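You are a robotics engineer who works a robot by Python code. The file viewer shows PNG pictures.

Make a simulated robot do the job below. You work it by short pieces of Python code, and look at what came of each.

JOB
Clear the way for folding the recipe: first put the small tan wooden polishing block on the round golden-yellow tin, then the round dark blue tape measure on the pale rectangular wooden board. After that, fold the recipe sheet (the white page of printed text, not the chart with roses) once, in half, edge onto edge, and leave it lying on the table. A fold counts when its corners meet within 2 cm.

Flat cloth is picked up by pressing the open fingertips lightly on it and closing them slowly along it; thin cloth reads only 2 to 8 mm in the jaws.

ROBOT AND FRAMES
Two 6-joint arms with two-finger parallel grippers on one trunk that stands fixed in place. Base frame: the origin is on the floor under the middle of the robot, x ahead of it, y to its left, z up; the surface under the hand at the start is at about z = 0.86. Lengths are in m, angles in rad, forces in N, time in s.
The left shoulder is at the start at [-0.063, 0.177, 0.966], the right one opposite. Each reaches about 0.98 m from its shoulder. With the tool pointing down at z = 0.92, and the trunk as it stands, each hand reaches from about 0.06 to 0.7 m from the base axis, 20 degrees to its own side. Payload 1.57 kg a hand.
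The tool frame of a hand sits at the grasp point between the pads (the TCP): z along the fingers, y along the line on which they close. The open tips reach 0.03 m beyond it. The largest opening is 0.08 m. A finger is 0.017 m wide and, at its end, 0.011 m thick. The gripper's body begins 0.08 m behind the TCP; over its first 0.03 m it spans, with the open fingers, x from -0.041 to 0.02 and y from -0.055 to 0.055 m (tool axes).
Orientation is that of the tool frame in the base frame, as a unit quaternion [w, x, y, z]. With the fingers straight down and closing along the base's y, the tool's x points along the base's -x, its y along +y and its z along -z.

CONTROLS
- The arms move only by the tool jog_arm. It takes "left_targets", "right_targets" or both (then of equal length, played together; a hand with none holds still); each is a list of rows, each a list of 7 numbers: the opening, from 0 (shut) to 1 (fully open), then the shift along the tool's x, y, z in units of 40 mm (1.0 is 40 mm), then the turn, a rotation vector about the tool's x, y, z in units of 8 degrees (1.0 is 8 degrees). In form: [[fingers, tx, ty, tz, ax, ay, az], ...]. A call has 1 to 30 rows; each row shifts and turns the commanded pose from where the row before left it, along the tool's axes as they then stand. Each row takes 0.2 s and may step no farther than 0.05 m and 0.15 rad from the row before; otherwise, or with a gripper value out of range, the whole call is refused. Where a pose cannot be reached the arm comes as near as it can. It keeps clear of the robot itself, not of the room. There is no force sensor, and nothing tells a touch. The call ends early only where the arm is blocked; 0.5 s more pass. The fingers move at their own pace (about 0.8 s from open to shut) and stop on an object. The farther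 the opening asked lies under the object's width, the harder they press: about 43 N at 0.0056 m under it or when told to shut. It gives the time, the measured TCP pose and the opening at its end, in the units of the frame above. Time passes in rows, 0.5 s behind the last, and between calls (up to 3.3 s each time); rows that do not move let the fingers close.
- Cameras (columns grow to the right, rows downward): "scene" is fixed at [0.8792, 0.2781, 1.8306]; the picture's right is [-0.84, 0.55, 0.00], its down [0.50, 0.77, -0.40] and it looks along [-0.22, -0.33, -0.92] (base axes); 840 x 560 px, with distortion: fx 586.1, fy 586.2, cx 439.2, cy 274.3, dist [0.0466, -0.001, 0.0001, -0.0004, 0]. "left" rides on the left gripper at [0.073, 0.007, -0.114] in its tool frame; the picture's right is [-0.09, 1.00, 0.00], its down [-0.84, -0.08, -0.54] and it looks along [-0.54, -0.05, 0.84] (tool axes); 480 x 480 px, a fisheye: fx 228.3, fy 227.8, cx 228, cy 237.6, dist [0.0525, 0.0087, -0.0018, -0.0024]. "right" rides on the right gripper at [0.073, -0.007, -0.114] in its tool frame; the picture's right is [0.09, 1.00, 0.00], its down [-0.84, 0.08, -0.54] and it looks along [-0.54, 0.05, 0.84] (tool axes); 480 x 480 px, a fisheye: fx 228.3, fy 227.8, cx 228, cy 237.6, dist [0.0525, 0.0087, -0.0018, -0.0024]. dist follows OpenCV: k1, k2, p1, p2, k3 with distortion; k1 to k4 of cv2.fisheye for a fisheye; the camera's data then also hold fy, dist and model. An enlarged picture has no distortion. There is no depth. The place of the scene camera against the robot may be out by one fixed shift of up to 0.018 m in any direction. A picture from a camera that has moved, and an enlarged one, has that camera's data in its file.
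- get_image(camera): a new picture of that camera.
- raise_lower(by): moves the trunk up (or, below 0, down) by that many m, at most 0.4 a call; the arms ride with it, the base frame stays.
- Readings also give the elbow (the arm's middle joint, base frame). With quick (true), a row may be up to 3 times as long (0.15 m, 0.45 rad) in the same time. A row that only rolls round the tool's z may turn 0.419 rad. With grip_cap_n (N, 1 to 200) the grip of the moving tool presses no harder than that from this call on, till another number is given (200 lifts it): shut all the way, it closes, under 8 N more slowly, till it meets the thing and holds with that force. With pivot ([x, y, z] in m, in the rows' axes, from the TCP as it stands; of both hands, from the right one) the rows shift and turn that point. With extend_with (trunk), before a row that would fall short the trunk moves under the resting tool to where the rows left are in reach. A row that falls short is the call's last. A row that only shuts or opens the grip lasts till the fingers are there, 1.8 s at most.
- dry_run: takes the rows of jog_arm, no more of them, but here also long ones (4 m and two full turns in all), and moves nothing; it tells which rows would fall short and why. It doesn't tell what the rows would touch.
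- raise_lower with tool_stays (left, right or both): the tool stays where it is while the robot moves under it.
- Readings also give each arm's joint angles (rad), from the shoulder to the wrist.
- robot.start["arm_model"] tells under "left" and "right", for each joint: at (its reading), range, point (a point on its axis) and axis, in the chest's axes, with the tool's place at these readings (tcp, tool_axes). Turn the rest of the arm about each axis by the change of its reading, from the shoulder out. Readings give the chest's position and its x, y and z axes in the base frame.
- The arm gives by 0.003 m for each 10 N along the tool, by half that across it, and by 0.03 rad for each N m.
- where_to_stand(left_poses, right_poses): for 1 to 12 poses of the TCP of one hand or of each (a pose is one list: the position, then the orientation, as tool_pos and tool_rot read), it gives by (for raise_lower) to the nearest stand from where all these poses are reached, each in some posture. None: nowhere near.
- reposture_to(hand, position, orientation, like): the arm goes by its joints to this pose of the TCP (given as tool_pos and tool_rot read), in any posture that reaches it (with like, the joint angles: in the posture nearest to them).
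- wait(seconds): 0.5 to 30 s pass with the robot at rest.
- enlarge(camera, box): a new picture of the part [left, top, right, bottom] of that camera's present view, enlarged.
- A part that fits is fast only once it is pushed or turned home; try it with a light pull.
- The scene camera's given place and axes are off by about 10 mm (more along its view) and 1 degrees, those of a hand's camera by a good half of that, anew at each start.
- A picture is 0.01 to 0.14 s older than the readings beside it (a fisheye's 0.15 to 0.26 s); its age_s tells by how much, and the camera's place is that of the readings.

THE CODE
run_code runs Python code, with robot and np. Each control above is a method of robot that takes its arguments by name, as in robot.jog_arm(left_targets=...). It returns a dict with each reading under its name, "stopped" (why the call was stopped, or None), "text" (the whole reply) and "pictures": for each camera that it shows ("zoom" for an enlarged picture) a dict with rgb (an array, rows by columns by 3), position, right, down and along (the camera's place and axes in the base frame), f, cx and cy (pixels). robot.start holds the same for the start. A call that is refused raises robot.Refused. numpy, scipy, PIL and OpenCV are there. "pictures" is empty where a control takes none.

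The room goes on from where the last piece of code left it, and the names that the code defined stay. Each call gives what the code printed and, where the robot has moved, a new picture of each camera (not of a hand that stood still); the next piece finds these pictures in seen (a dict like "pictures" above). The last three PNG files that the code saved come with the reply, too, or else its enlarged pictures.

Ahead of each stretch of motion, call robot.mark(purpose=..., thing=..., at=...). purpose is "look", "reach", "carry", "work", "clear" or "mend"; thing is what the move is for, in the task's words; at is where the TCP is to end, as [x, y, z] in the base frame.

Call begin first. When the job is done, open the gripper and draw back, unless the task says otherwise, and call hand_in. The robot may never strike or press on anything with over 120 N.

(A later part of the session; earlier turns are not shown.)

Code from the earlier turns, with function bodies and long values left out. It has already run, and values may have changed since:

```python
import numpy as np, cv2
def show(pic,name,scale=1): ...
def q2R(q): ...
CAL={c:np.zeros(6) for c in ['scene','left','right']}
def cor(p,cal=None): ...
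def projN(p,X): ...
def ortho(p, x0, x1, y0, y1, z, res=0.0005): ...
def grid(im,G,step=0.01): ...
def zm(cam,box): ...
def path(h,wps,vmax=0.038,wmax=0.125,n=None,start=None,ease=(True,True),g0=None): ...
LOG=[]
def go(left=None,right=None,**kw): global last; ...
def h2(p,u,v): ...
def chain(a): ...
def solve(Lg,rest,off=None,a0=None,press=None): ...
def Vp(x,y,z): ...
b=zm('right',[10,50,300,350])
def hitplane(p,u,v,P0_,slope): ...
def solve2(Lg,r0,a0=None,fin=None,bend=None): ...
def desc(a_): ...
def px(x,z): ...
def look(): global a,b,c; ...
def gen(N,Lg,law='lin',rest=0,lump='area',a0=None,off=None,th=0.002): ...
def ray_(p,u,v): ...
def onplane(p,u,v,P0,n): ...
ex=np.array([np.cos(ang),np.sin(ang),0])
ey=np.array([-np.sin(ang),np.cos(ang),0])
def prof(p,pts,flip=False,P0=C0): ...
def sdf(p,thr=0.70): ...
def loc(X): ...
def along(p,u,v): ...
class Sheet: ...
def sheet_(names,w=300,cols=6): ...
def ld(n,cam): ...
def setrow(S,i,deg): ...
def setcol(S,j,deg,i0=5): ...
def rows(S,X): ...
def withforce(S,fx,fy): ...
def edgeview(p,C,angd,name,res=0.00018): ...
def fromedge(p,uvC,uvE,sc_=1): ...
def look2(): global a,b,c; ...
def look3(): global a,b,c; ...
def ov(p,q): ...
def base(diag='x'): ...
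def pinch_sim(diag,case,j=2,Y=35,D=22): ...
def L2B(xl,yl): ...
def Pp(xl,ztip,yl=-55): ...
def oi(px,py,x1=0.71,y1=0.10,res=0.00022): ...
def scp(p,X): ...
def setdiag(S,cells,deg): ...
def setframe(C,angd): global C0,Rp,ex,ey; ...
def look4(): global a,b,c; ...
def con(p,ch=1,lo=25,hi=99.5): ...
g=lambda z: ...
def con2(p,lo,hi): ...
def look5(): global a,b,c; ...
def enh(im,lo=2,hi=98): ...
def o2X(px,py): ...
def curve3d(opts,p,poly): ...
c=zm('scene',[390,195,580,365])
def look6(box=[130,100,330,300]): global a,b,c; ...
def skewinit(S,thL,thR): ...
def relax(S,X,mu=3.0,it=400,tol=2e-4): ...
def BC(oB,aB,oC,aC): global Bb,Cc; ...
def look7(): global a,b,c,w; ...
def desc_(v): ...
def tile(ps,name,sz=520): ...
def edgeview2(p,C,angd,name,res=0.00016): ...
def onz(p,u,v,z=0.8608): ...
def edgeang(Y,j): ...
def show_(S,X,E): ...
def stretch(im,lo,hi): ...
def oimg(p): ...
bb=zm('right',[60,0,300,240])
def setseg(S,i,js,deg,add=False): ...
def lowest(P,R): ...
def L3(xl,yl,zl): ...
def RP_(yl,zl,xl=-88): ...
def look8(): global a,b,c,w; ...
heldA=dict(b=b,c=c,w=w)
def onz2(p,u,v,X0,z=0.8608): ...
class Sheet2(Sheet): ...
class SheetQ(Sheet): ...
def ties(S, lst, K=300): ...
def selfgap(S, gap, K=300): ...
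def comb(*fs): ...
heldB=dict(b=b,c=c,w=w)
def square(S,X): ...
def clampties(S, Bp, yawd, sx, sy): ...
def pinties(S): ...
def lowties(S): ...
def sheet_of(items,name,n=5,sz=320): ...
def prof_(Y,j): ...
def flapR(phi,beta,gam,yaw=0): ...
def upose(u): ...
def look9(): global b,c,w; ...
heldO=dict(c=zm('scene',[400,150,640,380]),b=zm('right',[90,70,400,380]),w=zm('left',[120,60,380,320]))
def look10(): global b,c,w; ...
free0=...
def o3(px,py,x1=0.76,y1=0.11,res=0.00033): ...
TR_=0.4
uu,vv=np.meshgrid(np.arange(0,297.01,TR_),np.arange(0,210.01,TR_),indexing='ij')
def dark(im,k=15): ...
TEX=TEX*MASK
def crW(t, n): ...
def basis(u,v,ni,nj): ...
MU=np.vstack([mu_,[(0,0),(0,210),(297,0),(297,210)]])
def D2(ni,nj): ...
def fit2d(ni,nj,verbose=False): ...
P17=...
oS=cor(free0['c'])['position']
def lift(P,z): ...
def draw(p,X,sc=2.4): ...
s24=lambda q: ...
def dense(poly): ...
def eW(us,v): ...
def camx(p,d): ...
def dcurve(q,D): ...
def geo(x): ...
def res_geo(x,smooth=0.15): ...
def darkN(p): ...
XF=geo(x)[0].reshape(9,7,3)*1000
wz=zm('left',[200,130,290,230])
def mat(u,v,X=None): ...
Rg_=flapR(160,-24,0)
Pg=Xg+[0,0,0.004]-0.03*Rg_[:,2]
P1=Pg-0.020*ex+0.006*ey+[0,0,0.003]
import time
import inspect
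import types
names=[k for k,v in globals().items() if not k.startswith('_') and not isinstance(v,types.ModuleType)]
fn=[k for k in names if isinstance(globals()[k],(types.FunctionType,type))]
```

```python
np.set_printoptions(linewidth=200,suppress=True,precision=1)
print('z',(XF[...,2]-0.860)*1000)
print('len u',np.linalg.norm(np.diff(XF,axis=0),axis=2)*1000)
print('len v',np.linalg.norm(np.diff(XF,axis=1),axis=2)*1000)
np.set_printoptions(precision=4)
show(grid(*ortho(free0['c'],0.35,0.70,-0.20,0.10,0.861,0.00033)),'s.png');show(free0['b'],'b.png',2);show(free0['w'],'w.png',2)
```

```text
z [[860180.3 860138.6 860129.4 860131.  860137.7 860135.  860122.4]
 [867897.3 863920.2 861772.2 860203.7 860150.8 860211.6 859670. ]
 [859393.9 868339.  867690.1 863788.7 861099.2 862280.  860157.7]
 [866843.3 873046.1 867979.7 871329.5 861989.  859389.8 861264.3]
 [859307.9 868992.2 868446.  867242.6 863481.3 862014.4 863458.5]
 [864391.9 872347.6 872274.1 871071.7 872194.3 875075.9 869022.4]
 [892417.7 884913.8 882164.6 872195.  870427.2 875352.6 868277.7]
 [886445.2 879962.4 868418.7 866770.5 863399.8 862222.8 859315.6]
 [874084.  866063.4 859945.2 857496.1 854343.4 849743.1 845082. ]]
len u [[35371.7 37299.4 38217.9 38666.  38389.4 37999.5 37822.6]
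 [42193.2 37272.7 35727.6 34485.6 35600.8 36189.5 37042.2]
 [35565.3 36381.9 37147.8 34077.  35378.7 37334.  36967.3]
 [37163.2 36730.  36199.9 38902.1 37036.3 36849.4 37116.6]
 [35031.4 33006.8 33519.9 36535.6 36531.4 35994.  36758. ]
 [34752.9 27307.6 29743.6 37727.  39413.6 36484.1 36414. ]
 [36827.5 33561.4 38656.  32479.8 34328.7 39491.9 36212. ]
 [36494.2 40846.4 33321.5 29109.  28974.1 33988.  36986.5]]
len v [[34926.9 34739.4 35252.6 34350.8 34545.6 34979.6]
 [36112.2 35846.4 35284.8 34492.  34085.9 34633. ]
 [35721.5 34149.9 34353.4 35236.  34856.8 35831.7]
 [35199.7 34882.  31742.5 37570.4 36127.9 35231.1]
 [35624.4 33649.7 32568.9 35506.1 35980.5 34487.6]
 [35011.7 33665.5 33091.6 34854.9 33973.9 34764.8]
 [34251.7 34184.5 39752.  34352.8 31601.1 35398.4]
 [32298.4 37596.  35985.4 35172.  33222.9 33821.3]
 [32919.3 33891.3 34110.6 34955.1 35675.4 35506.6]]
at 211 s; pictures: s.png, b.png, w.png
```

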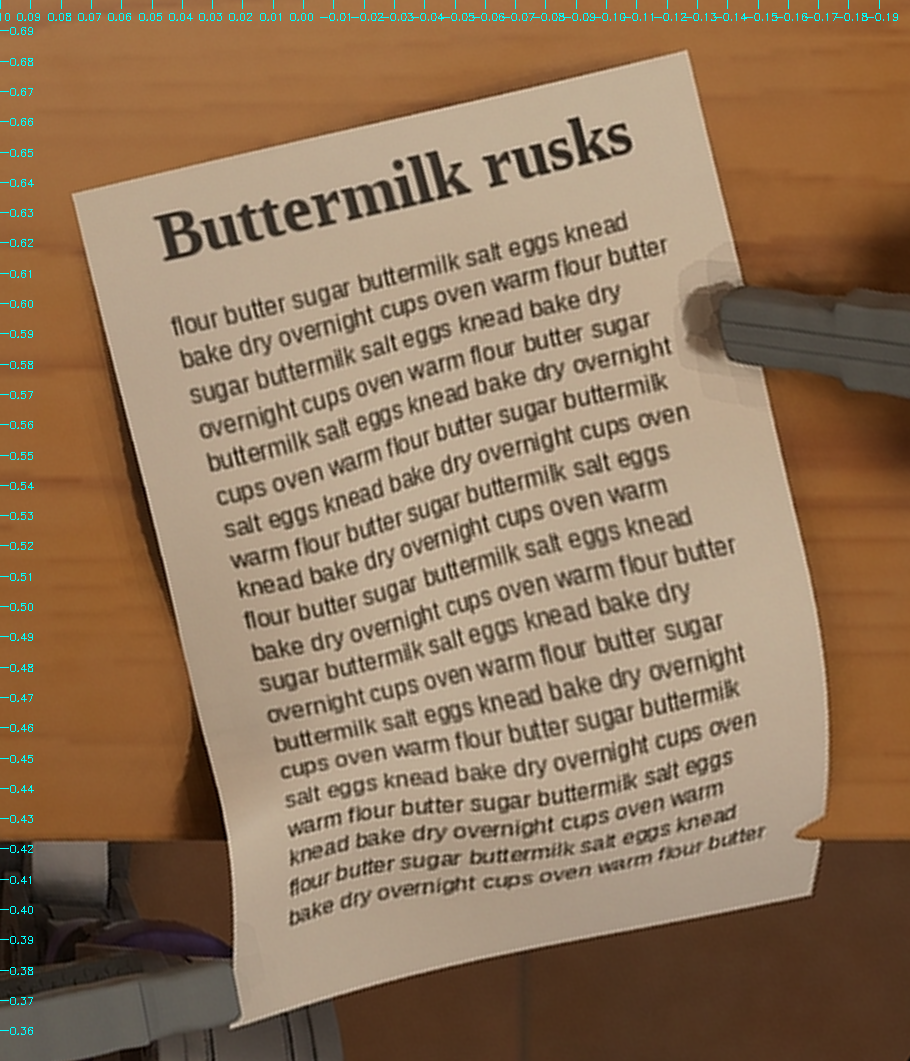

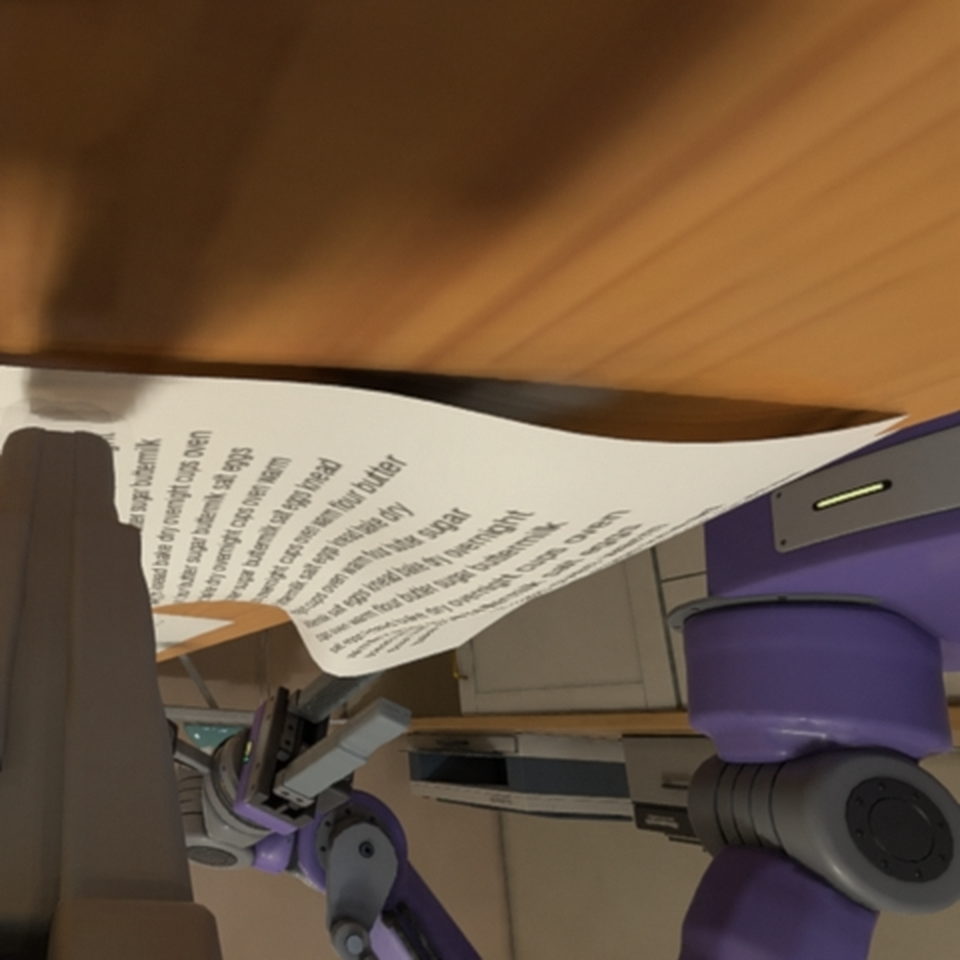

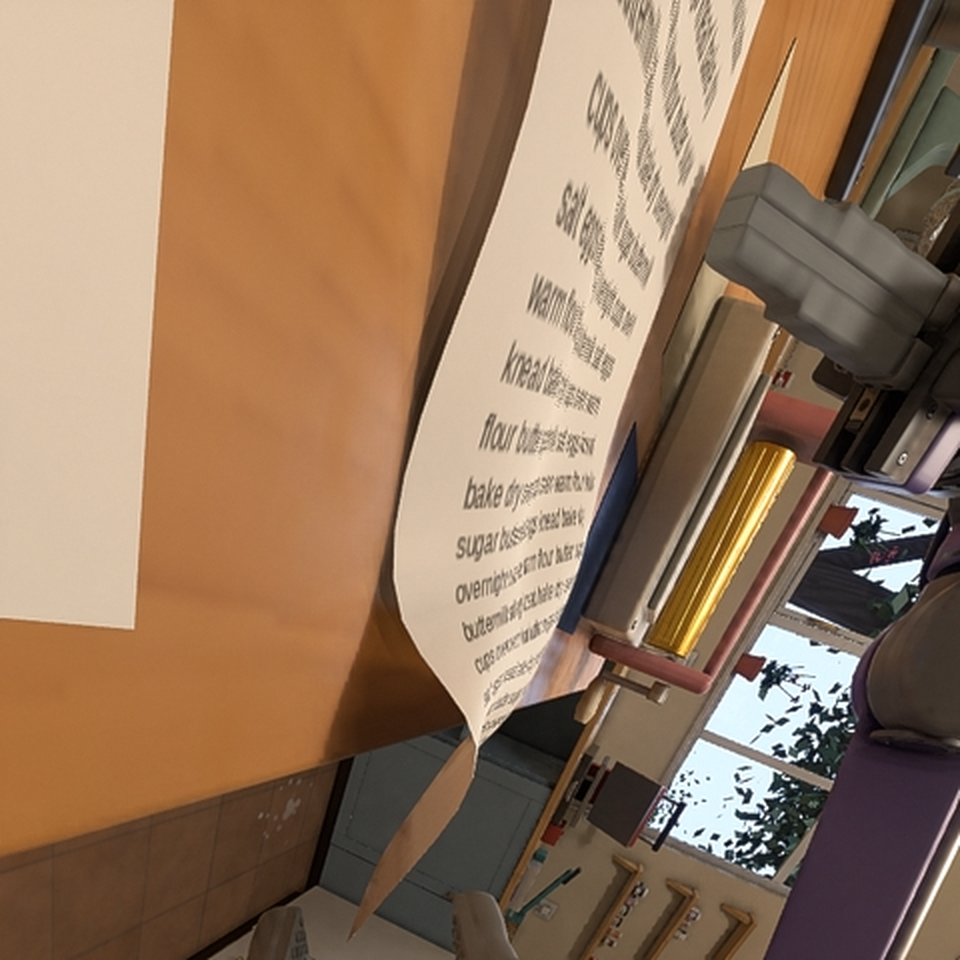

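```python
import scipy.sparse as sp
def bsW(t,n):
    t=np.clip(t,0,n-1-1e-9);i=np.floor(t).astype(int);f=t-i
    w=np.stack([(1-f)**3/6,(3*f**3-6*f*f+4)/6,(-3*f**3+3*f*f+3*f+1)/6,f**3/6],-1)
    W=np.zeros((len(t),n+2))
    for k_ in range(4): W[np.arange(len(t)),i+k_]+=w[:,k_]
    W[:,1]+=2*W[:,0];W[:,2]-=W[:,0];W[:,n]+=2*W[:,n+1];W[:,n-1]-=W[:,n+1];return W[:,1:n+1]
def basisK(u,v,ni,nj,kind):
    F=crW if kind=='cr' else bsW
    return (F(u/297*(ni-1),ni)[:,:,None]*F(v/210*(nj-1),nj)[:,None,:]).reshape(len(u),-1)
gu,gv=np.meshgrid(np.arange(15,266,10.),np.arange(25,180,10.),indexing='ij');gu=np.r_[gu.ravel(),0,0,297,297];gv=np.r_[gv.ravel(),0,210,0,210]
Q2=basis(gu,gv,17,13)@P17
Xq=np.stack([700-Q2[:,1]*0.33,100-Q2[:,0]*0.33,np.full(len(Q2),861.)],1);oS_=oS*1000
Dq=(Xq-oS_);Dq/=np.linalg.norm(Dq,axis=1)[:,None]
N1=np.cross(Dq,[1,0,0.]);N1/=np.linalg.norm(N1,axis=1)[:,None];N2=np.cross(Dq,N1)
Zq=(basis(gu,gv,9,7)@XF.reshape(63,3))[:,2]
def edges(ni,nj,dg):
    E=[];id_=np.arange(ni*nj).reshape(ni,nj)
    for i in range(ni):
        for j in range(nj):
            if i<ni-1:E.append((id_[i,j],id_[i+1,j]))
            if j<nj-1:E.append((id_[i,j],id_[i,j+1]))
            if i<ni-1 and j<nj-1 and dg!='n':
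                k_=dg if dg in 'ab' else ('ab'[(i+j)%2] if dg=='c' else 'ab'[(i+j+1)%2])
                E.append((id_[i,j],id_[i+1,j+1]) if k_=='a' else (id_[i+1,j],id_[i,j+1]))
    E=np.array(E);U=np.stack(np.meshgrid(np.linspace(0,297,ni),np.linspace(0,210,nj),indexing='ij'),-1).reshape(-1,2)
    return E,np.linalg.norm(U[E[:,0]]-U[E[:,1]],axis=1),U
def isofit(ni,nj,kind,dg,seed=0,amp=4,we=3.,wz=0.15,iters=60):
    E,L0,U=edges(ni,nj,dg);n=ni*nj;W=basisK(gu,gv,ni,nj,kind);rs=np.random.RandomState(seed)
    X=basis(U[:,0],U[:,1],9,7)@XF.reshape(63,3);X[:,2]+=amp*rs.randn(n)
    A=np.vstack([np.hstack([W*N1[:,k:k+1] for k in range(3)]),np.hstack([W*N2[:,k:k+1] for k in range(3)]),np.hstack([0*W,0*W,wz*W])])
    bb_=np.r_[N1@oS_,N2@oS_,wz*Zq];AA=A.T@A;Ab=A.T@bb_;x=X.T.ravel()
    def ev(x,w_):
        X=x.reshape(3,n).T;d=X[E[:,0]]-X[E[:,1]];l=np.linalg.norm(d,axis=1);pen=np.minimum(X[:,2]-859.5,0)*(X[:,0]>421)
        return ((A@x-bb_)**2).sum()+(w_**2*(l-L0)**2).sum()+4*(pen**2).sum(),d,l,pen
    for w_ in (0.5,1.5,we):
        lam=1.
        for it in range(iters):
            c0,d,l,pen=ev(x,w_);J=np.zeros((len(E),3*n));dd=d/l[:,None]
            for k in range(3): J[np.arange(len(E)),k*n+E[:,0]]=dd[:,k];J[np.arange(len(E)),k*n+E[:,1]]=-dd[:,k]
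            H=AA+w_**2*J.T@J;g_=AA@x-Ab+w_**2*J.T@(l-L0);H[2*n+np.arange(n),2*n+np.arange(n)]+=4*(pen<0);g_[2*n:]+=4*pen
            for tr in range(8):
                xn=x-np.linalg.solve(H+lam*np.eye(3*n),g_);c1=ev(xn,w_)[0]
                if c1<c0: break
                lam*=4
            if c1>=c0: break
            x=xn;lam=max(lam/3,1e-4)
            if c0-c1<1e-4*c0: break
    c0,d,l,pen=ev(x,we);r=A@x-bb_;m=len(gu)
    return c0,np.sqrt((r[:2*m]**2).mean()),np.sqrt((r[2*m:]**2).mean())/wz,np.abs(l-L0).max(),x.reshape(3,n).T
t0=time.time()
for ni,nj in ((9,7),):
    for kind in ('cr','bs'):
        for dg in 'abcdn':
            rr=sorted([isofit(ni,nj,kind,dg,s) for s in range(4)],key=lambda r:r[0])[0]
            print(ni,nj,kind,dg,np.round(rr[:4],2))
print(time.time()-t0)
```

```text
9 7 cr a [688.13   0.42   5.61   1.92]
9 7 cr b [499.85   0.41   4.51   1.98]
9 7 cr c [673.18   0.61   4.28   2.24]
9 7 cr d [614.46   0.54   4.32   1.67]
9 7 cr n [346.35   0.31   4.75   1.09]
9 7 bs a [281.91   0.4    3.16   0.8 ]
9 7 bs b [244.39   0.33   3.15   0.92]
9 7 bs c [265.25   0.38   3.01   0.96]
9 7 bs d [249.67   0.35   3.19   0.78]
9 7 bs n [144.62   0.29   2.52   0.53]
1.8511085510253906
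at 211 s; pictures: none, as the robot has not moved
```

```python
t0=time.time();FITS={}
for ni,nj in ((7,5),(8,6),(9,7),(10,7),(10,8),(11,8),(11,9),(12,9),(13,9)):
    for kind in ('cr','bs'):
        out=[]
        for dg in 'abcd':
            rr=sorted([isofit(ni,nj,kind,dg,s,amp=5) for s in range(5)],key=lambda r:r[0])[0];FITS[ni,nj,kind,dg]=rr
            out.append('%s %.0f(%.2f,%.1f,%.1f)'%(dg,*rr[:4]))
        print(ni,nj,kind,out)
print(time.time()-t0)
np.set_printoptions(linewidth=200,suppress=True,precision=0)
for dg in 'abcd': print(dg);print(FITS[9,7,'bs',dg][4][:,2].reshape(9,7)-860)
np.set_printoptions(precision=4)
```

```text
7 5 cr ['a 719(0.44,5.6,3.3)', 'b 800(0.54,5.3,3.3)', 'c 845(0.50,5.9,2.9)', 'd 777(0.61,4.6,3.8)']
7 5 bs ['a 433(0.53,3.7,1.1)', 'b 593(0.58,3.7,2.3)', 'c 447(0.53,3.8,0.9)', 'd 388(0.50,3.4,1.1)']
8 6 cr ['a 703(0.39,5.7,2.5)', 'b 560(0.46,4.5,2.3)', 'c 653(0.57,4.3,2.3)', 'd 696(0.64,4.0,2.4)']
8 6 bs ['a 273(0.42,3.0,0.7)', 'b 265(0.39,3.0,0.9)', 'c 265(0.39,3.0,0.9)', 'd 267(0.40,2.8,0.9)']
9 7 cr ['a 688(0.42,5.6,1.9)', 'b 500(0.41,4.5,2.0)', 'c 673(0.61,4.3,2.2)', 'd 614(0.54,4.3,1.7)']
9 7 bs ['a 282(0.40,3.2,0.8)', 'b 244(0.33,3.2,0.9)', 'c 265(0.38,3.0,1.0)', 'd 250(0.35,3.2,0.8)']
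10 7 cr ['a 484(0.50,4.2,1.8)', 'b 400(0.38,4.2,1.4)', 'c 422(0.44,4.1,1.3)', 'd 453(0.45,4.2,1.6)']
10 7 bs ['a 227(0.30,3.5,0.9)', 'b 224(0.30,3.4,0.7)', 'c 203(0.28,3.3,0.7)', 'd 228(0.33,3.4,0.6)']
10 8 cr ['a 482(0.50,4.2,1.7)', 'b 394(0.37,4.3,1.3)', 'c 703(0.60,4.6,1.5)', 'd 439(0.44,4.2,1.4)']
10 8 bs ['a 224(0.30,3.5,0.7)', 'b 218(0.30,3.3,0.6)', 'c 347(0.39,3.4,1.2)', 'd 216(0.32,3.3,0.5)']
11 8 cr ['a 396(0.45,3.9,1.4)', 'b 308(0.32,3.8,1.1)', 'c 352(0.39,3.8,1.1)', 'd 349(0.39,3.8,1.2)']
11 8 bs ['a 203(0.28,3.1,0.7)', 'b 172(0.25,3.0,0.6)', 'c 179(0.26,3.0,0.6)', 'd 176(0.25,2.9,0.8)']
11 9 cr ['a 391(0.44,3.9,1.3)', 'b 306(0.32,3.8,1.0)', 'c 343(0.38,3.8,1.2)', 'd 354(0.39,3.8,1.1)']
11 9 bs ['a 188(0.27,3.2,0.5)', 'b 166(0.23,3.0,0.7)', 'c 175(0.26,3.0,0.5)', 'd 174(0.26,3.0,0.6)']
12 9 cr ['a 378(0.43,3.9,1.2)', 'b 297(0.31,3.7,0.9)', 'c 336(0.38,3.9,1.0)', 'd 335(0.38,3.7,1.1)']
12 9 bs ['a 181(0.27,3.0,0.5)', 'b 164(0.24,2.8,0.7)', 'c 174(0.26,3.0,0.5)', 'd 164(0.25,2.8,0.5)']
13 9 cr ['a 333(0.38,3.9,1.1)', 'b 301(0.33,3.8,0.9)', 'c 317(0.35,3.9,1.0)', 'd 309(0.35,3.8,0.9)']
13 9 bs ['a 190(0.26,3.4,0.6)', 'b 178(0.27,3.0,0.5)', 'c 192(0.27,3.1,0.8)', 'd 169(0.25,3.2,0.4)']
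44.867523193359375
a
[[  3.   1.  -1.  -1.   1.  -1.  -1.]
 [  6.   5.   9.   9.   7.   2.   1.]
 [  2.  15.  12.   2.   1.   4.   2.]
 [ 11.  17.   9.   3.  -1.  -1.   0.]
 [ 16.  16.  15.   1.   1.   2.   3.]
 [  2.   3.   4.   5.  15.  13.   5.]
 [ 34.  32.  29.  25.  22.  13.   3.]
 [ 30.  14.   9.  11.   8.   1.  -1.]
 [ 20.  10.   2.  -5.  -9. -13. -18.]]
b
[[  1.   0.   2.  -1.  -1.   1.  -1.]
 [  4.   3.   3.   9.   7.   0.   5.]
 [  6.  11.  12.   2.   1.   5.   5.]
 [ 12.  17.   8.   2.  -1.  -1.   2.]
 [ -1.  14.  12.   1.  -1.   2.   5.]
 [  1.   2.   3.   6.  16.  15.   8.]
 [ 35.  33.  30.  27.  21.  14.   6.]
 [ 30.  17.  10.  12.  10.   4.  -1.]
 [ 21.  11.   1.  -1.  -7. -12. -17.]]
c
[[  1.   1.   2.  -1.   0.  -1.  -1.]
 [  4.   2.   3.  10.   6.   1.   3.]
 [  3.  11.  13.   3.   1.   5.   6.]
 [ 17.  18.   9.   2.  -1.  -1.   1.]
 [ 12.  14.  15.   2.   1.   4.   3.]
 [  1.   2.   5.   4.  13.  14.   6.]
 [ 35.  32.  30.  25.  22.  13.   3.]
 [ 30.  15.   9.  11.   9.   2.  -1.]
 [ 21.  13.   1.  -2.  -7. -12. -18.]]
d
[[  1.  -1.  -1.  -1.  -1.   0.  -1.]
 [  0.   3.  10.   9.   7.   1.   1.]
 [  5.  14.   9.   2.   1.   4.   1.]
 [ 15.  13.  12.   3.  -1.  -1.   1.]
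 [  0.  15.  11.  -1.   0.   1.   5.]
 [  0.   3.   2.  14.  17.  14.   8.]
 [ 34.  33.  29.  27.  20.  14.   6.]
 [ 30.  16.  10.  12.   9.   4.  -1.]
 [ 20.   9.   3.  -5.  -9. -14. -18.]]
at 211 s; pictures: none, as the robot has not moved
```

```python
taut={'c':c,'b':b,'w':w}
taut['c1']=zm('scene',[450,160,600,310]);taut['bf']=zm('right',[60,30,440,410])
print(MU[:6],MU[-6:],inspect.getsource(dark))
imR,G_=ortho(taut['bf'],0.35,0.70,-0.20,0.10,0.870,0.00033)
show(grid(imR,G_),'r.png');show(taut['bf'],'b.png',2)
print(taut['bf']['position'],taut['c1']['rgb'].shape)
```

```text
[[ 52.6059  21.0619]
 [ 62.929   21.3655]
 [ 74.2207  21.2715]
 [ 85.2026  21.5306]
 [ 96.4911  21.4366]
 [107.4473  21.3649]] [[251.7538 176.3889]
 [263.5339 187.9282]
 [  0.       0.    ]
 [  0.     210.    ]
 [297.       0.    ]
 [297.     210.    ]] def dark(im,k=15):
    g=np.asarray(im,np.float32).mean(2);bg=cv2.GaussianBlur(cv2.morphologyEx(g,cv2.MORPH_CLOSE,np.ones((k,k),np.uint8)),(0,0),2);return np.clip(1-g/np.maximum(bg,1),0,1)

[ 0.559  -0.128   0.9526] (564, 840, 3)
at 211 s; pictures: r.png, b.png
```

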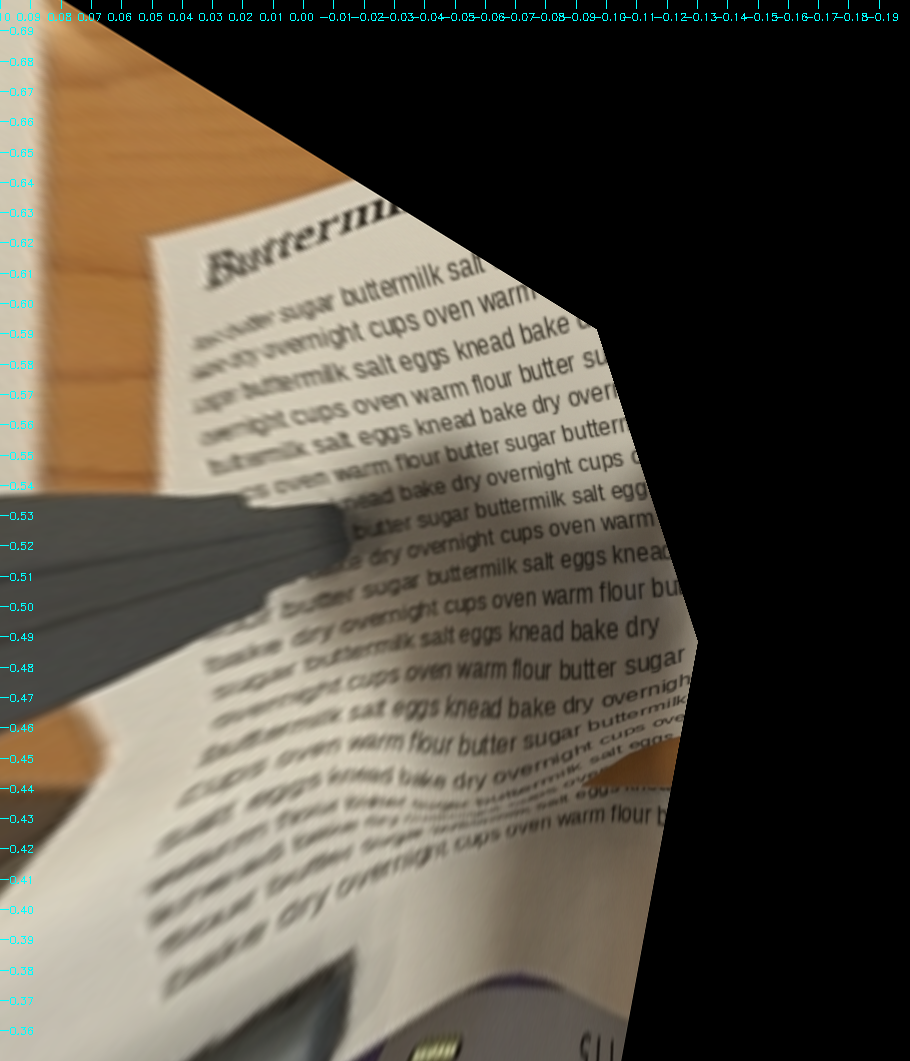

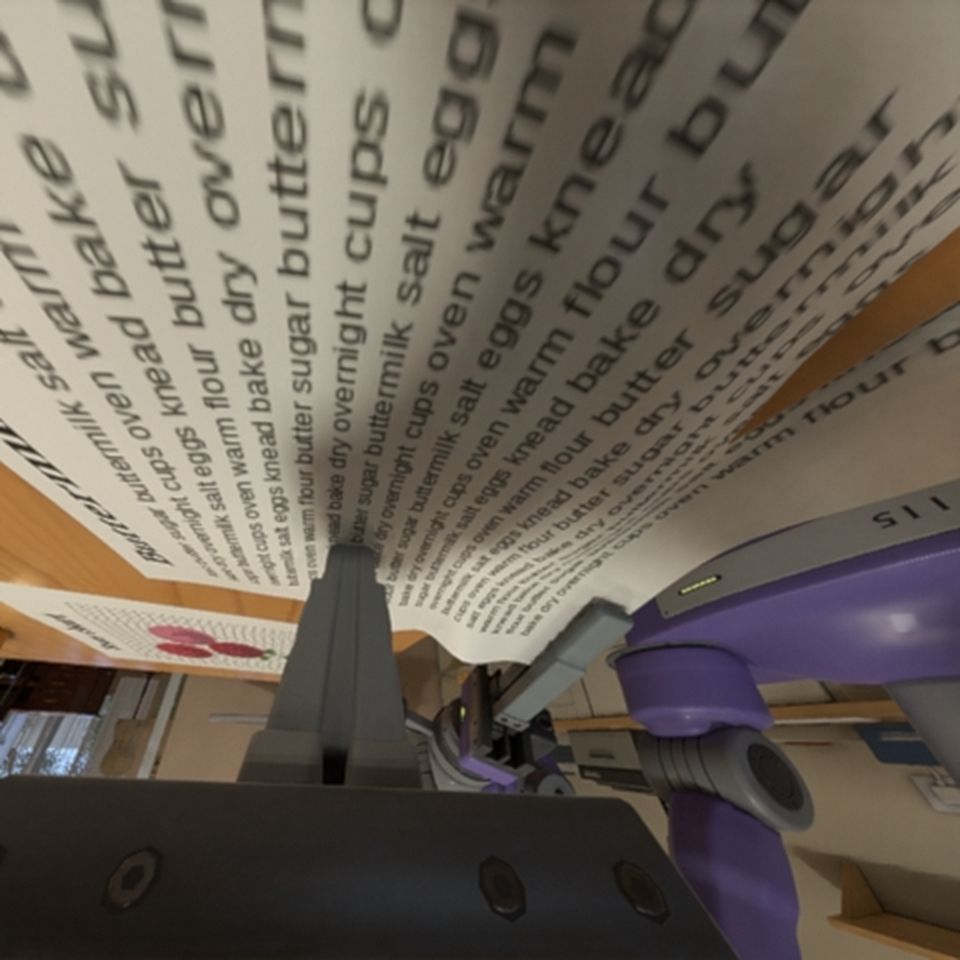

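```python
LY=[124,151,179,207,234,262,290,319,346,374,402,429,457,485,513,541,569,596,624,653]
WS=[]
for y in LY:
    col=TEX[y-6:y+7,45:480].max(0)>0.35*TEX.max();xs=np.where(col)[0]+45;st_=[xs[0]]+[xs[i+1] for i in range(len(xs)-1) if xs[i+1]-xs[i]>=6];WS.append(st_)
for k,s in enumerate(WS): print(k+1,list(map(int,s)))
print(uu[0,0],uu[124,0],vv[0,55])
```

```text
1 [54, 98, 155, 212, 304, 340, 389]
2 [55, 103, 136, 225, 271, 321, 375, 421]
3 [55, 110, 202, 238, 289, 349, 397]
4 [55, 141, 189, 237, 293, 339, 396]
5 [55, 147, 183, 232, 292, 342, 375]
6 [55, 101, 150, 204, 250, 307, 362]
7 [55, 91, 140, 200, 248, 281, 370, 418]
8 [54, 108, 153, 210, 265, 358, 395]
9 [55, 115, 163, 196, 284, 331, 380]
10 [55, 98, 155, 212, 303, 339, 388]
11 [55, 103, 137, 225, 271, 320, 374, 420]
12 [55, 110, 202, 238, 288, 348, 396]
13 [55, 142, 190, 237, 293, 338, 394]
14 [55, 147, 183, 232, 292, 341, 374]
15 [55, 102, 151, 205, 250, 306, 361]
16 [55, 92, 141, 201, 248, 281, 369, 418]
17 [54, 109, 154, 210, 265, 358, 394]
18 [56, 116, 164, 197, 285, 331, 380]
19 [55, 99, 156, 212, 303, 339, 388]
20 [56, 104, 137, 225, 271, 320, 374, 420]
0.0 49.6 22.0
at 211 s; pictures: none, as the robot has not moved
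```

```python
RW={1:{0:(193,345),2:(279,318),3:(341,299),4:(447,274)},2:{0:(192,375),2:(262,354),3:(368,329),4:(424,317),5:(480,303)},
3:{0:(192,409),1:(236,394),2:(354,369),3:(399,361),4:(457,347),5:(522,333)},4:{0:(199,441),1:(291,420),2:(353,407),3:(409,396),4:(472,383),5:(521,371)},
5:{0:(207,468),1:(312,443),2:(359,436),3:(416,425),4:(480,413),5:(532,403),6:(567,396)},6:{1:(275,492),2:(335,475),3:(395,462),4:(446,452),5:(504,442),6:(560,432)},
7:{3:(400,494),4:(452,484),5:(487,477),6:(579,463)},8:{2:(353,531),3:(417,519),4:(477,508),5:(571,498),6:(609,494)},9:{2:(367,557),3:(406,548),4:(498,532),5:(547,525),6:(598,522)},
10:{1:(282,607),2:(364,586),3:(426,574),4:(523,561),5:(560,557),6:(612,553)},11:{0:(204,666),1:(293,641),2:(341,628),3:(443,606),4:(491,600),5:(541,596),6:(601,592),7:(651,588)},
12:{0:(213,694),1:(303,667),2:(419,641),3:(457,638),4:(508,633),5:(570,631),6:(626,629)},13:{0:(213,725),1:(346,685),2:(406,672),3:(453,669),4:(511,669),5:(559,669),6:(625,666)},
14:{0:(200,759),1:(349,712),2:(391,709),3:(445,708),4:(508,709),5:(561,706),6:(600,700)},15:{0:(178,800),1:(270,760),2:(349,743),3:(412,743),4:(461,744),5:(523,738),6:(588,723)},
16:{0:(158,845),1:(245,806),2:(326,778),3:(399,779),4:(451,781),5:(492,779),6:(600,744)},17:{0:(146,888),1:(276,823),2:(346,801),3:(414,801),4:(479,803),5:(590,764),6:(628,749)},
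18:{0:(148,920),1:(295,840),2:(364,822)},19:{0:(158,950),1:(262,882),2:(362,843),3:(432,828),4:(540,806),5:(575,795)},20:{0:(163,988),1:(279,920),2:(335,892),3:(454,844),4:(505,830),5:(556,822),6:(611,816)}}
SW={1:{0:(181,349),1:(233,337),2:(302,328),3:(371,316),4:(484,299),5:(528,294),6:(587,285)},2:{0:(187,382),1:(244,370),2:(285,362),3:(394,343),4:(453,334),5:(513,325),6:(580,316),7:(633,312)},
3:{0:(194,417),1:(260,401),2:(371,376),3:(413,371),4:(473,364),5:(548,360),6:(606,356)},4:{0:(199,451),1:(305,425),2:(360,411),3:(417,402),4:(484,394),5:(538,390),6:(610,387)},
5:{0:(204,479),1:(309,456),2:(350,446),3:(407,435),4:(481,424),5:(539,419),6:(582,414)},6:{0:(209,512),1:(264,498),2:(319,486),3:(385,472),4:(439,462),5:(506,453),6:(573,445)},
7:{0:(217,545),3:(384,506),4:(442,496),5:(484,489),7:(648,471)},8:{0:(226,579)},9:{0:(236,611)},10:{0:(243,645),1:(290,626)},11:{0:(246,677),1:(299,657),2:(338,646)},
12:{0:(247,705),1:(311,688),2:(418,665),3:(460,661)},13:{0:(248,733),1:(351,711),2:(405,700),3:(460,696)},14:{0:(253,758),1:(360,734),2:(401,731),3:(456,727)},
15:{0:(260,784),1:(313,767),2:(368,761),3:(433,757),4:(483,755)},16:{0:(267,813),1:(305,800),2:(360,792),3:(434,791),4:(490,792),5:(529,789)},
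17:{0:(268,844),1:(325,826),2:(378,819),3:(443,818),4:(505,813)},18:{0:(267,874),1:(330,855),2:(385,843),3:(421,840),4:(518,829)},19:{0:(264,906),1:(309,888),2:(372,872),3:(432,862),4:(535,849),5:(577,843)},
20:{0:(263,941),1:(312,919),2:(350,908),3:(447,888),4:(501,881),5:(555,875),6:(616,871),7:(666,870)}}
def wpts(Dw,z):
    U=[];X=[]
    for k,d_ in Dw.items():
        for j,(px_,py_) in d_.items(): U.append(((LY[k-1]+1)*0.4,WS[k-1][j]*0.4));X.append((700-py_*0.33,100-px_*0.33,z))
    return np.array(U),np.array(X)
def raysys(o,X):
    D=X-o;D/=np.linalg.norm(D,axis=1)[:,None];n1=np.cross(D,[1,0,0.]);n1/=np.linalg.norm(n1,axis=1)[:,None];return n1,np.cross(D,n1)
US,XS=wpts(SW,861);UR,XR=wpts(RW,870)
US=np.vstack([US,[[0,0],[0,210],[297,210]]]);XS=np.vstack([XS,[[700-py_*.33,100-px_*.33,861] for px_,py_ in((88,210),(724,110),(811,983))]])
oS_=cor(taut['c'])['position']*1000;oR_=cor(taut['bf'])['position']*1000
ni,nj=17,13;n=ni*nj;A=[];B_=[]
for U,X,o in((US,XS,oS_),(UR,XR,oR_)):
    W=basis(U[:,0],U[:,1],ni,nj)
    for N in raysys(o,X): A.append(np.hstack([W*N[:,k:k+1] for k in range(3)]));B_.append(N@o)
Rg=D2(ni,nj);A.append(np.kron(np.diag([0.3,0.3,0.08]),Rg));B_.append(np.zeros(3*len(Rg)))
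W=basis(np.array([0,0,0,60,100.]),np.array([0,100,210,210,210.]),ni,nj);A.append(np.hstack([0*W,0*W,W])*0.3);B_.append(np.full(5,862*0.3))
x=np.linalg.lstsq(np.vstack(A),np.concatenate(B_),rcond=None)[0];XT=x.reshape(3,n).T
print([np.sqrt(((A[i]@x-B_[i])**2).mean()).round(2) for i in range(4)])
np.set_printoptions(linewidth=200,suppress=True,precision=0)
print(XT[:,2].reshape(ni,nj)-860)
for v in (25,35,45,55,70,90):
    us=np.arange(50,265,2.);Pq=basis(us,us*0+v,ni,nj)@XT;s=np.linalg.norm(np.diff(Pq,axis=0),axis=1)/2
    print(v,'strain%',(s.reshape(-1)[:105].reshape(-1,7).mean(1)-1)*100,'z',Pq[::7,2]-860)
np.set_printoptions(precision=4)
```

```text
[np.float64(0.78), np.float64(0.96), np.float64(0.36), np.float64(1.06)]
[[ 2.  3.  4.  4.  4.  3.  3.  5.  6.  6.  5.  4.  2.]
 [ 3.  4.  6.  7.  8.  9. 10. 11. 11. 10.  8.  6.  3.]
 [ 4.  6.  7. 10. 12. 13. 14. 15. 15. 13. 11.  7.  3.]
 [ 5.  7.  9. 12. 13. 14. 15. 16. 17. 16. 14.  9.  2.]
 [ 7.  9. 11. 12. 11. 11. 11. 13. 16. 18. 16. 10.  2.]
 [10.  9.  9.  9.  7.  7.  7.  9. 12. 16. 15. 10.  2.]
 [13. 10.  7.  5.  5.  5.  6.  8. 10. 13. 14. 10.  4.]
 [17. 13.  9.  5.  4.  3.  4.  6.  8. 11. 13. 11.  8.]
 [20. 18. 11.  6.  4.  4.  4.  6.  8. 10. 12. 12. 10.]
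 [22. 16. 11.  9.  6.  7.  7.  9. 12. 14. 13. 12. 10.]
 [24. 16. 13. 10.  8.  8. 10. 12. 15. 16. 13. 11.  9.]
 [27. 22. 17. 12. 12. 12. 14. 14. 13. 11.  9.  9.  8.]
 [31. 27. 20. 15. 14. 15. 16. 14.  9.  5.  5.  7.  8.]
 [34. 27. 19. 13. 11.  9.  8.  5.  2.  1.  3.  6.  8.]
 [35. 26. 17. 12.  6.  4.  3.  1.  0.  1.  4.  6.  9.]
 [35. 27. 19. 12.  6.  3.  1.  0. -0.  1.  4.  7. 10.]
 [35. 27. 20. 13.  7.  2. -1. -1. -1.  1.  4.  8. 12.]]
25 strain% [  1.   1.  -5.  -3.  -6.  -7.  -7.  -8. -15. -25. -31. -24. -17.  -7.   1.] z [ 8.  9. 10.  9.  8. 10. 12. 15. 14. 14. 15. 20. 23. 24. 23. 22.]
35 strain% [  1.   1.  -1.  -3.  -8. -10.  -9.  -5. -14. -26. -33. -23. -16.  -7.   1.] z [ 8. 10. 11.  9.  7.  7.  9. 11. 11. 12. 14. 17. 19. 20. 18. 17.]
45 strain% [ -1.  -1.  -2.  -2.  -9. -11.  -8.  -2. -12. -24. -33. -22. -15.  -7.  -2.] z [10. 11. 12.  9.  6.  6.  7.  8.  9. 10. 12. 14. 16. 16. 15. 14.]
55 strain% [ -3.  -3.  -2.  -1.  -9. -12.  -8.   1.  -9. -21. -30. -22. -15.  -7.  -4.] z [11. 12. 12.  9.  6.  4.  5.  5.  8.  9. 10. 12. 15. 14. 12. 11.]
70 strain% [ -6.  -5.  -2.  -0.  -9. -13.  -9.   1.  -4. -13. -20. -22. -17.  -8.  -5.] z [13. 13. 10.  7.  5.  4.  4.  4.  6.  7.  9. 12. 14. 13. 10.  6.]
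90 strain% [ -5.  -3.  -1.  -0.  -8. -12. -10.   5.   1.  -7. -17. -16. -13.  -7. -11.] z [14. 13. 10.  7.  6.  4.  3.  4.  6.  8.  9. 12. 15. 13.  8.  4.]
at 211 s; pictures: none, as the robot has not moved
```

```python
def redo(p,ref):
    # resample picture p to the view of ref (same camera, hand-fixed)
    H,Wd=ref['rgb'].shape[:2];xs,ys=np.meshgrid(np.arange(Wd),np.arange(H))
    return xs,ys
t1=zm('right',[175,190,255,270])
def crop(p,cx,cy,r,sc=8):
    im=p['rgb'].astype(np.uint8)[cy-r:cy+r,cx-r:cx+r];return cv2.resize(im,None,fx=sc,fy=sc,interpolation=cv2.INTER_CUBIC)
rs=[(i,r['clock'],r['right_width'],np.round(r['right_tool_pos'],3)) for i,r in enumerate(LOG) if 'right' in r['pictures']]
for q in rs[-14:]: print(q)
cur=robot.get_image(camera='right')['pictures']['right']
ims=[crop(cur,205,250,28)]+[crop(LOG[q[0]]['pictures']['right'],205,250,28) for q in rs[-4:-1]]
show(np.vstack([np.hstack(ims[:2]),np.hstack(ims[2:])]),'t.png');show(t1,'t1.png',2)
wz=zm('left',[170,100,290,260]);show(wz,'wz.png',2)
```

```text
Traceback (most recent call last):
  File "code206", line 12, in <module>
    show(np.vstack([np.hstack(ims[:2]),np.hstack(ims[2:])]),'t.png');show(t1,'t1.png',2)
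                                       ~~~~~~~~~^^^^^^^^^
ValueError: need at least one array to concatenate
at 211 s; pictures: 643_zoom.png
```

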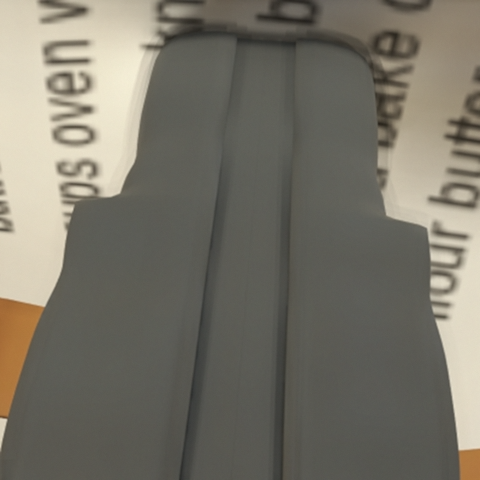

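```python
def inview(p,ref_hand_dirs):
    # ref_hand_dirs: directions in the unzoomed camera frame
    return None
def handaxes(p,tool):
    pass
# all zoom pictures carry their own axes; recover the base camera axes from the zoom box is not possible, so use the tool pose in LOG
def tool_of(p):
    best=None
    for r in LOG:
        R=q2R(r['right_tool_rot']);cp=np.array(r['right_tool_pos'])+R@np.array([0.073,-0.007,-0.114]);e=np.linalg.norm(cp-p['position'])
        if best is None or e<best[0]: best=(e,np.array(r['right_tool_pos']),R,r['right_width'])
    return best
def tipview(p):
    e,P_,R,wd=tool_of(p);ys,zs=np.meshgrid(np.arange(-0.02,0.02,0.0001),np.arange(0.045,0.005,-0.0001))
    G=P_+ys[...,None]*R[:,1]+zs[...,None]*R[:,2]+0.0085*R[:,0];q=projN(p,G).astype(np.float32)
    im=cv2.remap(p['rgb'].astype(np.uint8),q[...,0],q[...,1],cv2.INTER_CUBIC)
    for z_ in (0.02,0.025,0.03): i=int((0.045-z_)/0.0001);cv2.line(im,(0,i),(60,i),(255,0,0),1)
    cv2.putText(im,'%.4f w%.3f z%.4f'%(e,wd,P_[2]),(5,15),0,0.5,(255,0,0));return im
ps=[t1,free0['b'],heldO['b'],heldB['b'],heldA['b'],bb]
ims=[tipview(p) for p in ps];show(np.vstack([np.hstack(ims[:3]),np.hstack(ims[3:])]),'t.png')
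wz=zm('left',[170,100,290,260]);show(wz,'wz.png',2)
```

```text
at 211 s; pictures: t.png, wz.png
```

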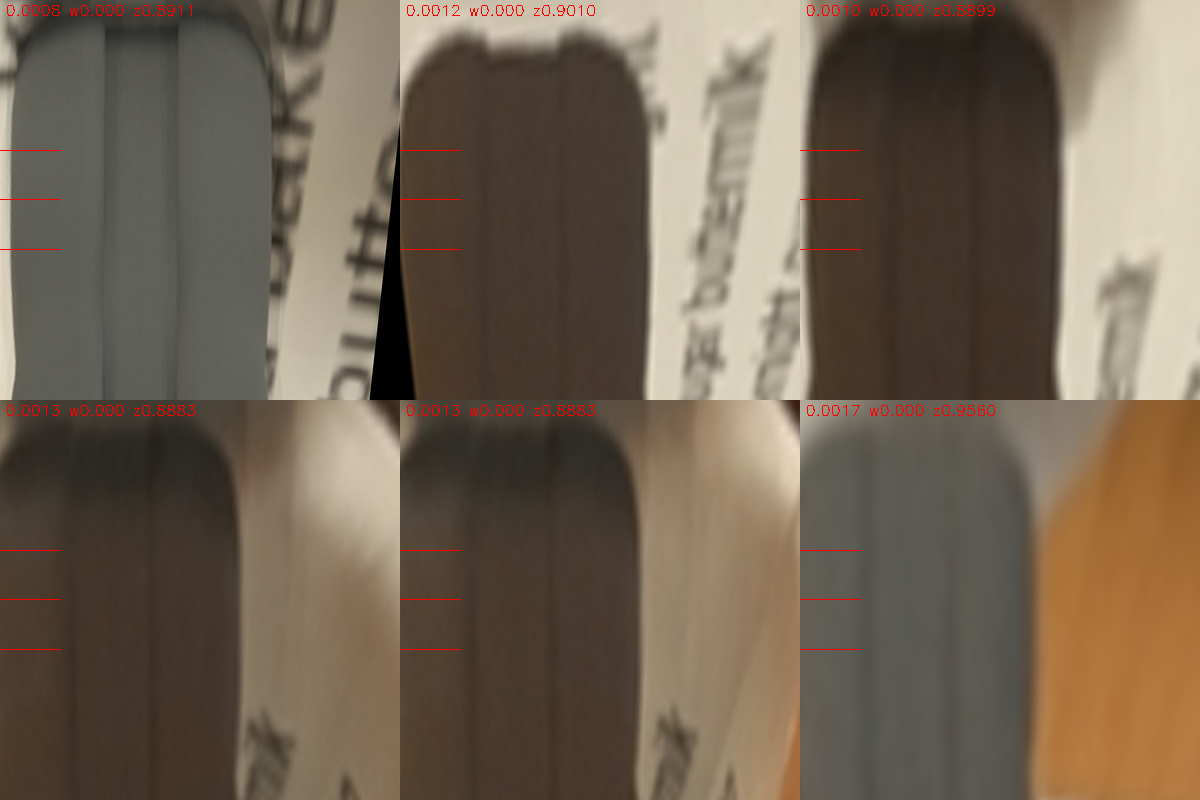

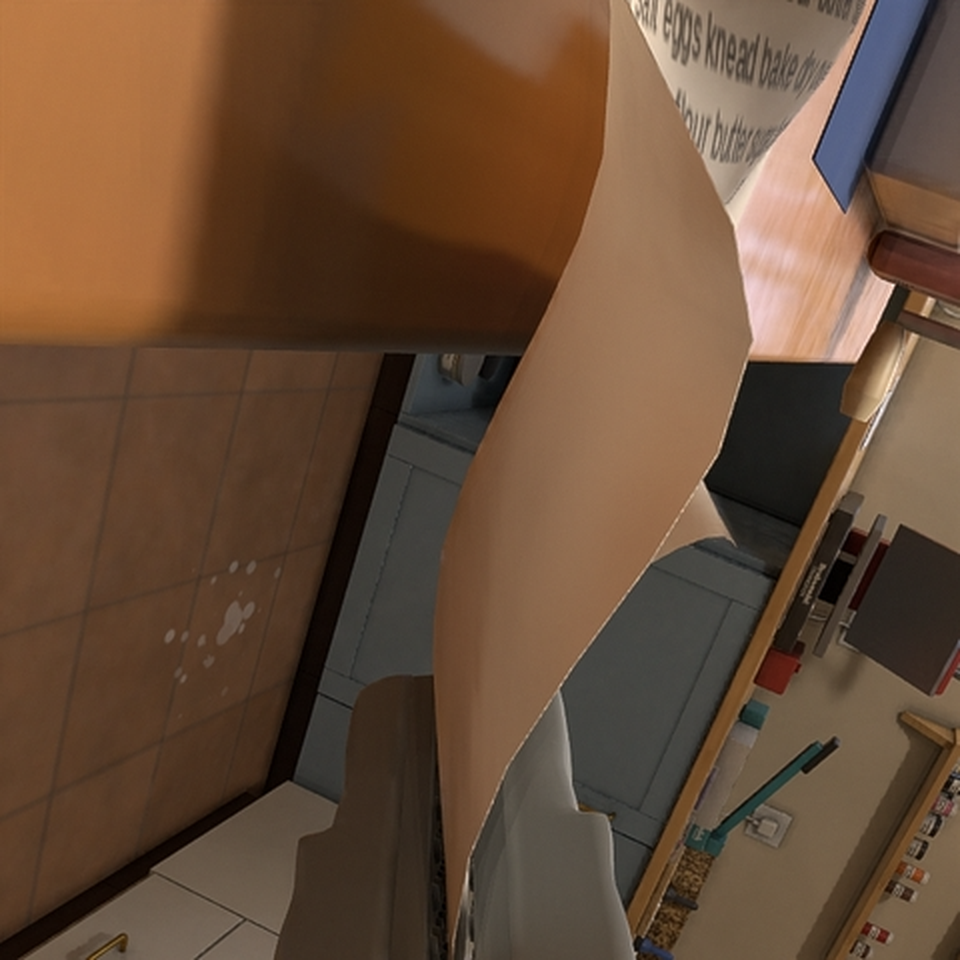

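```python
wz1=zm('left',[195,105,275,185]);wz2=zm('left',[195,160,275,240]);wz0=zm('left',[205,40,295,130])
show(wz0,'w0.png',2);show(wz1,'w1.png',2);show(wz2,'w2.png',2)
```

```text
at 211 s; pictures: w0.png, w1.png, w2.png
```

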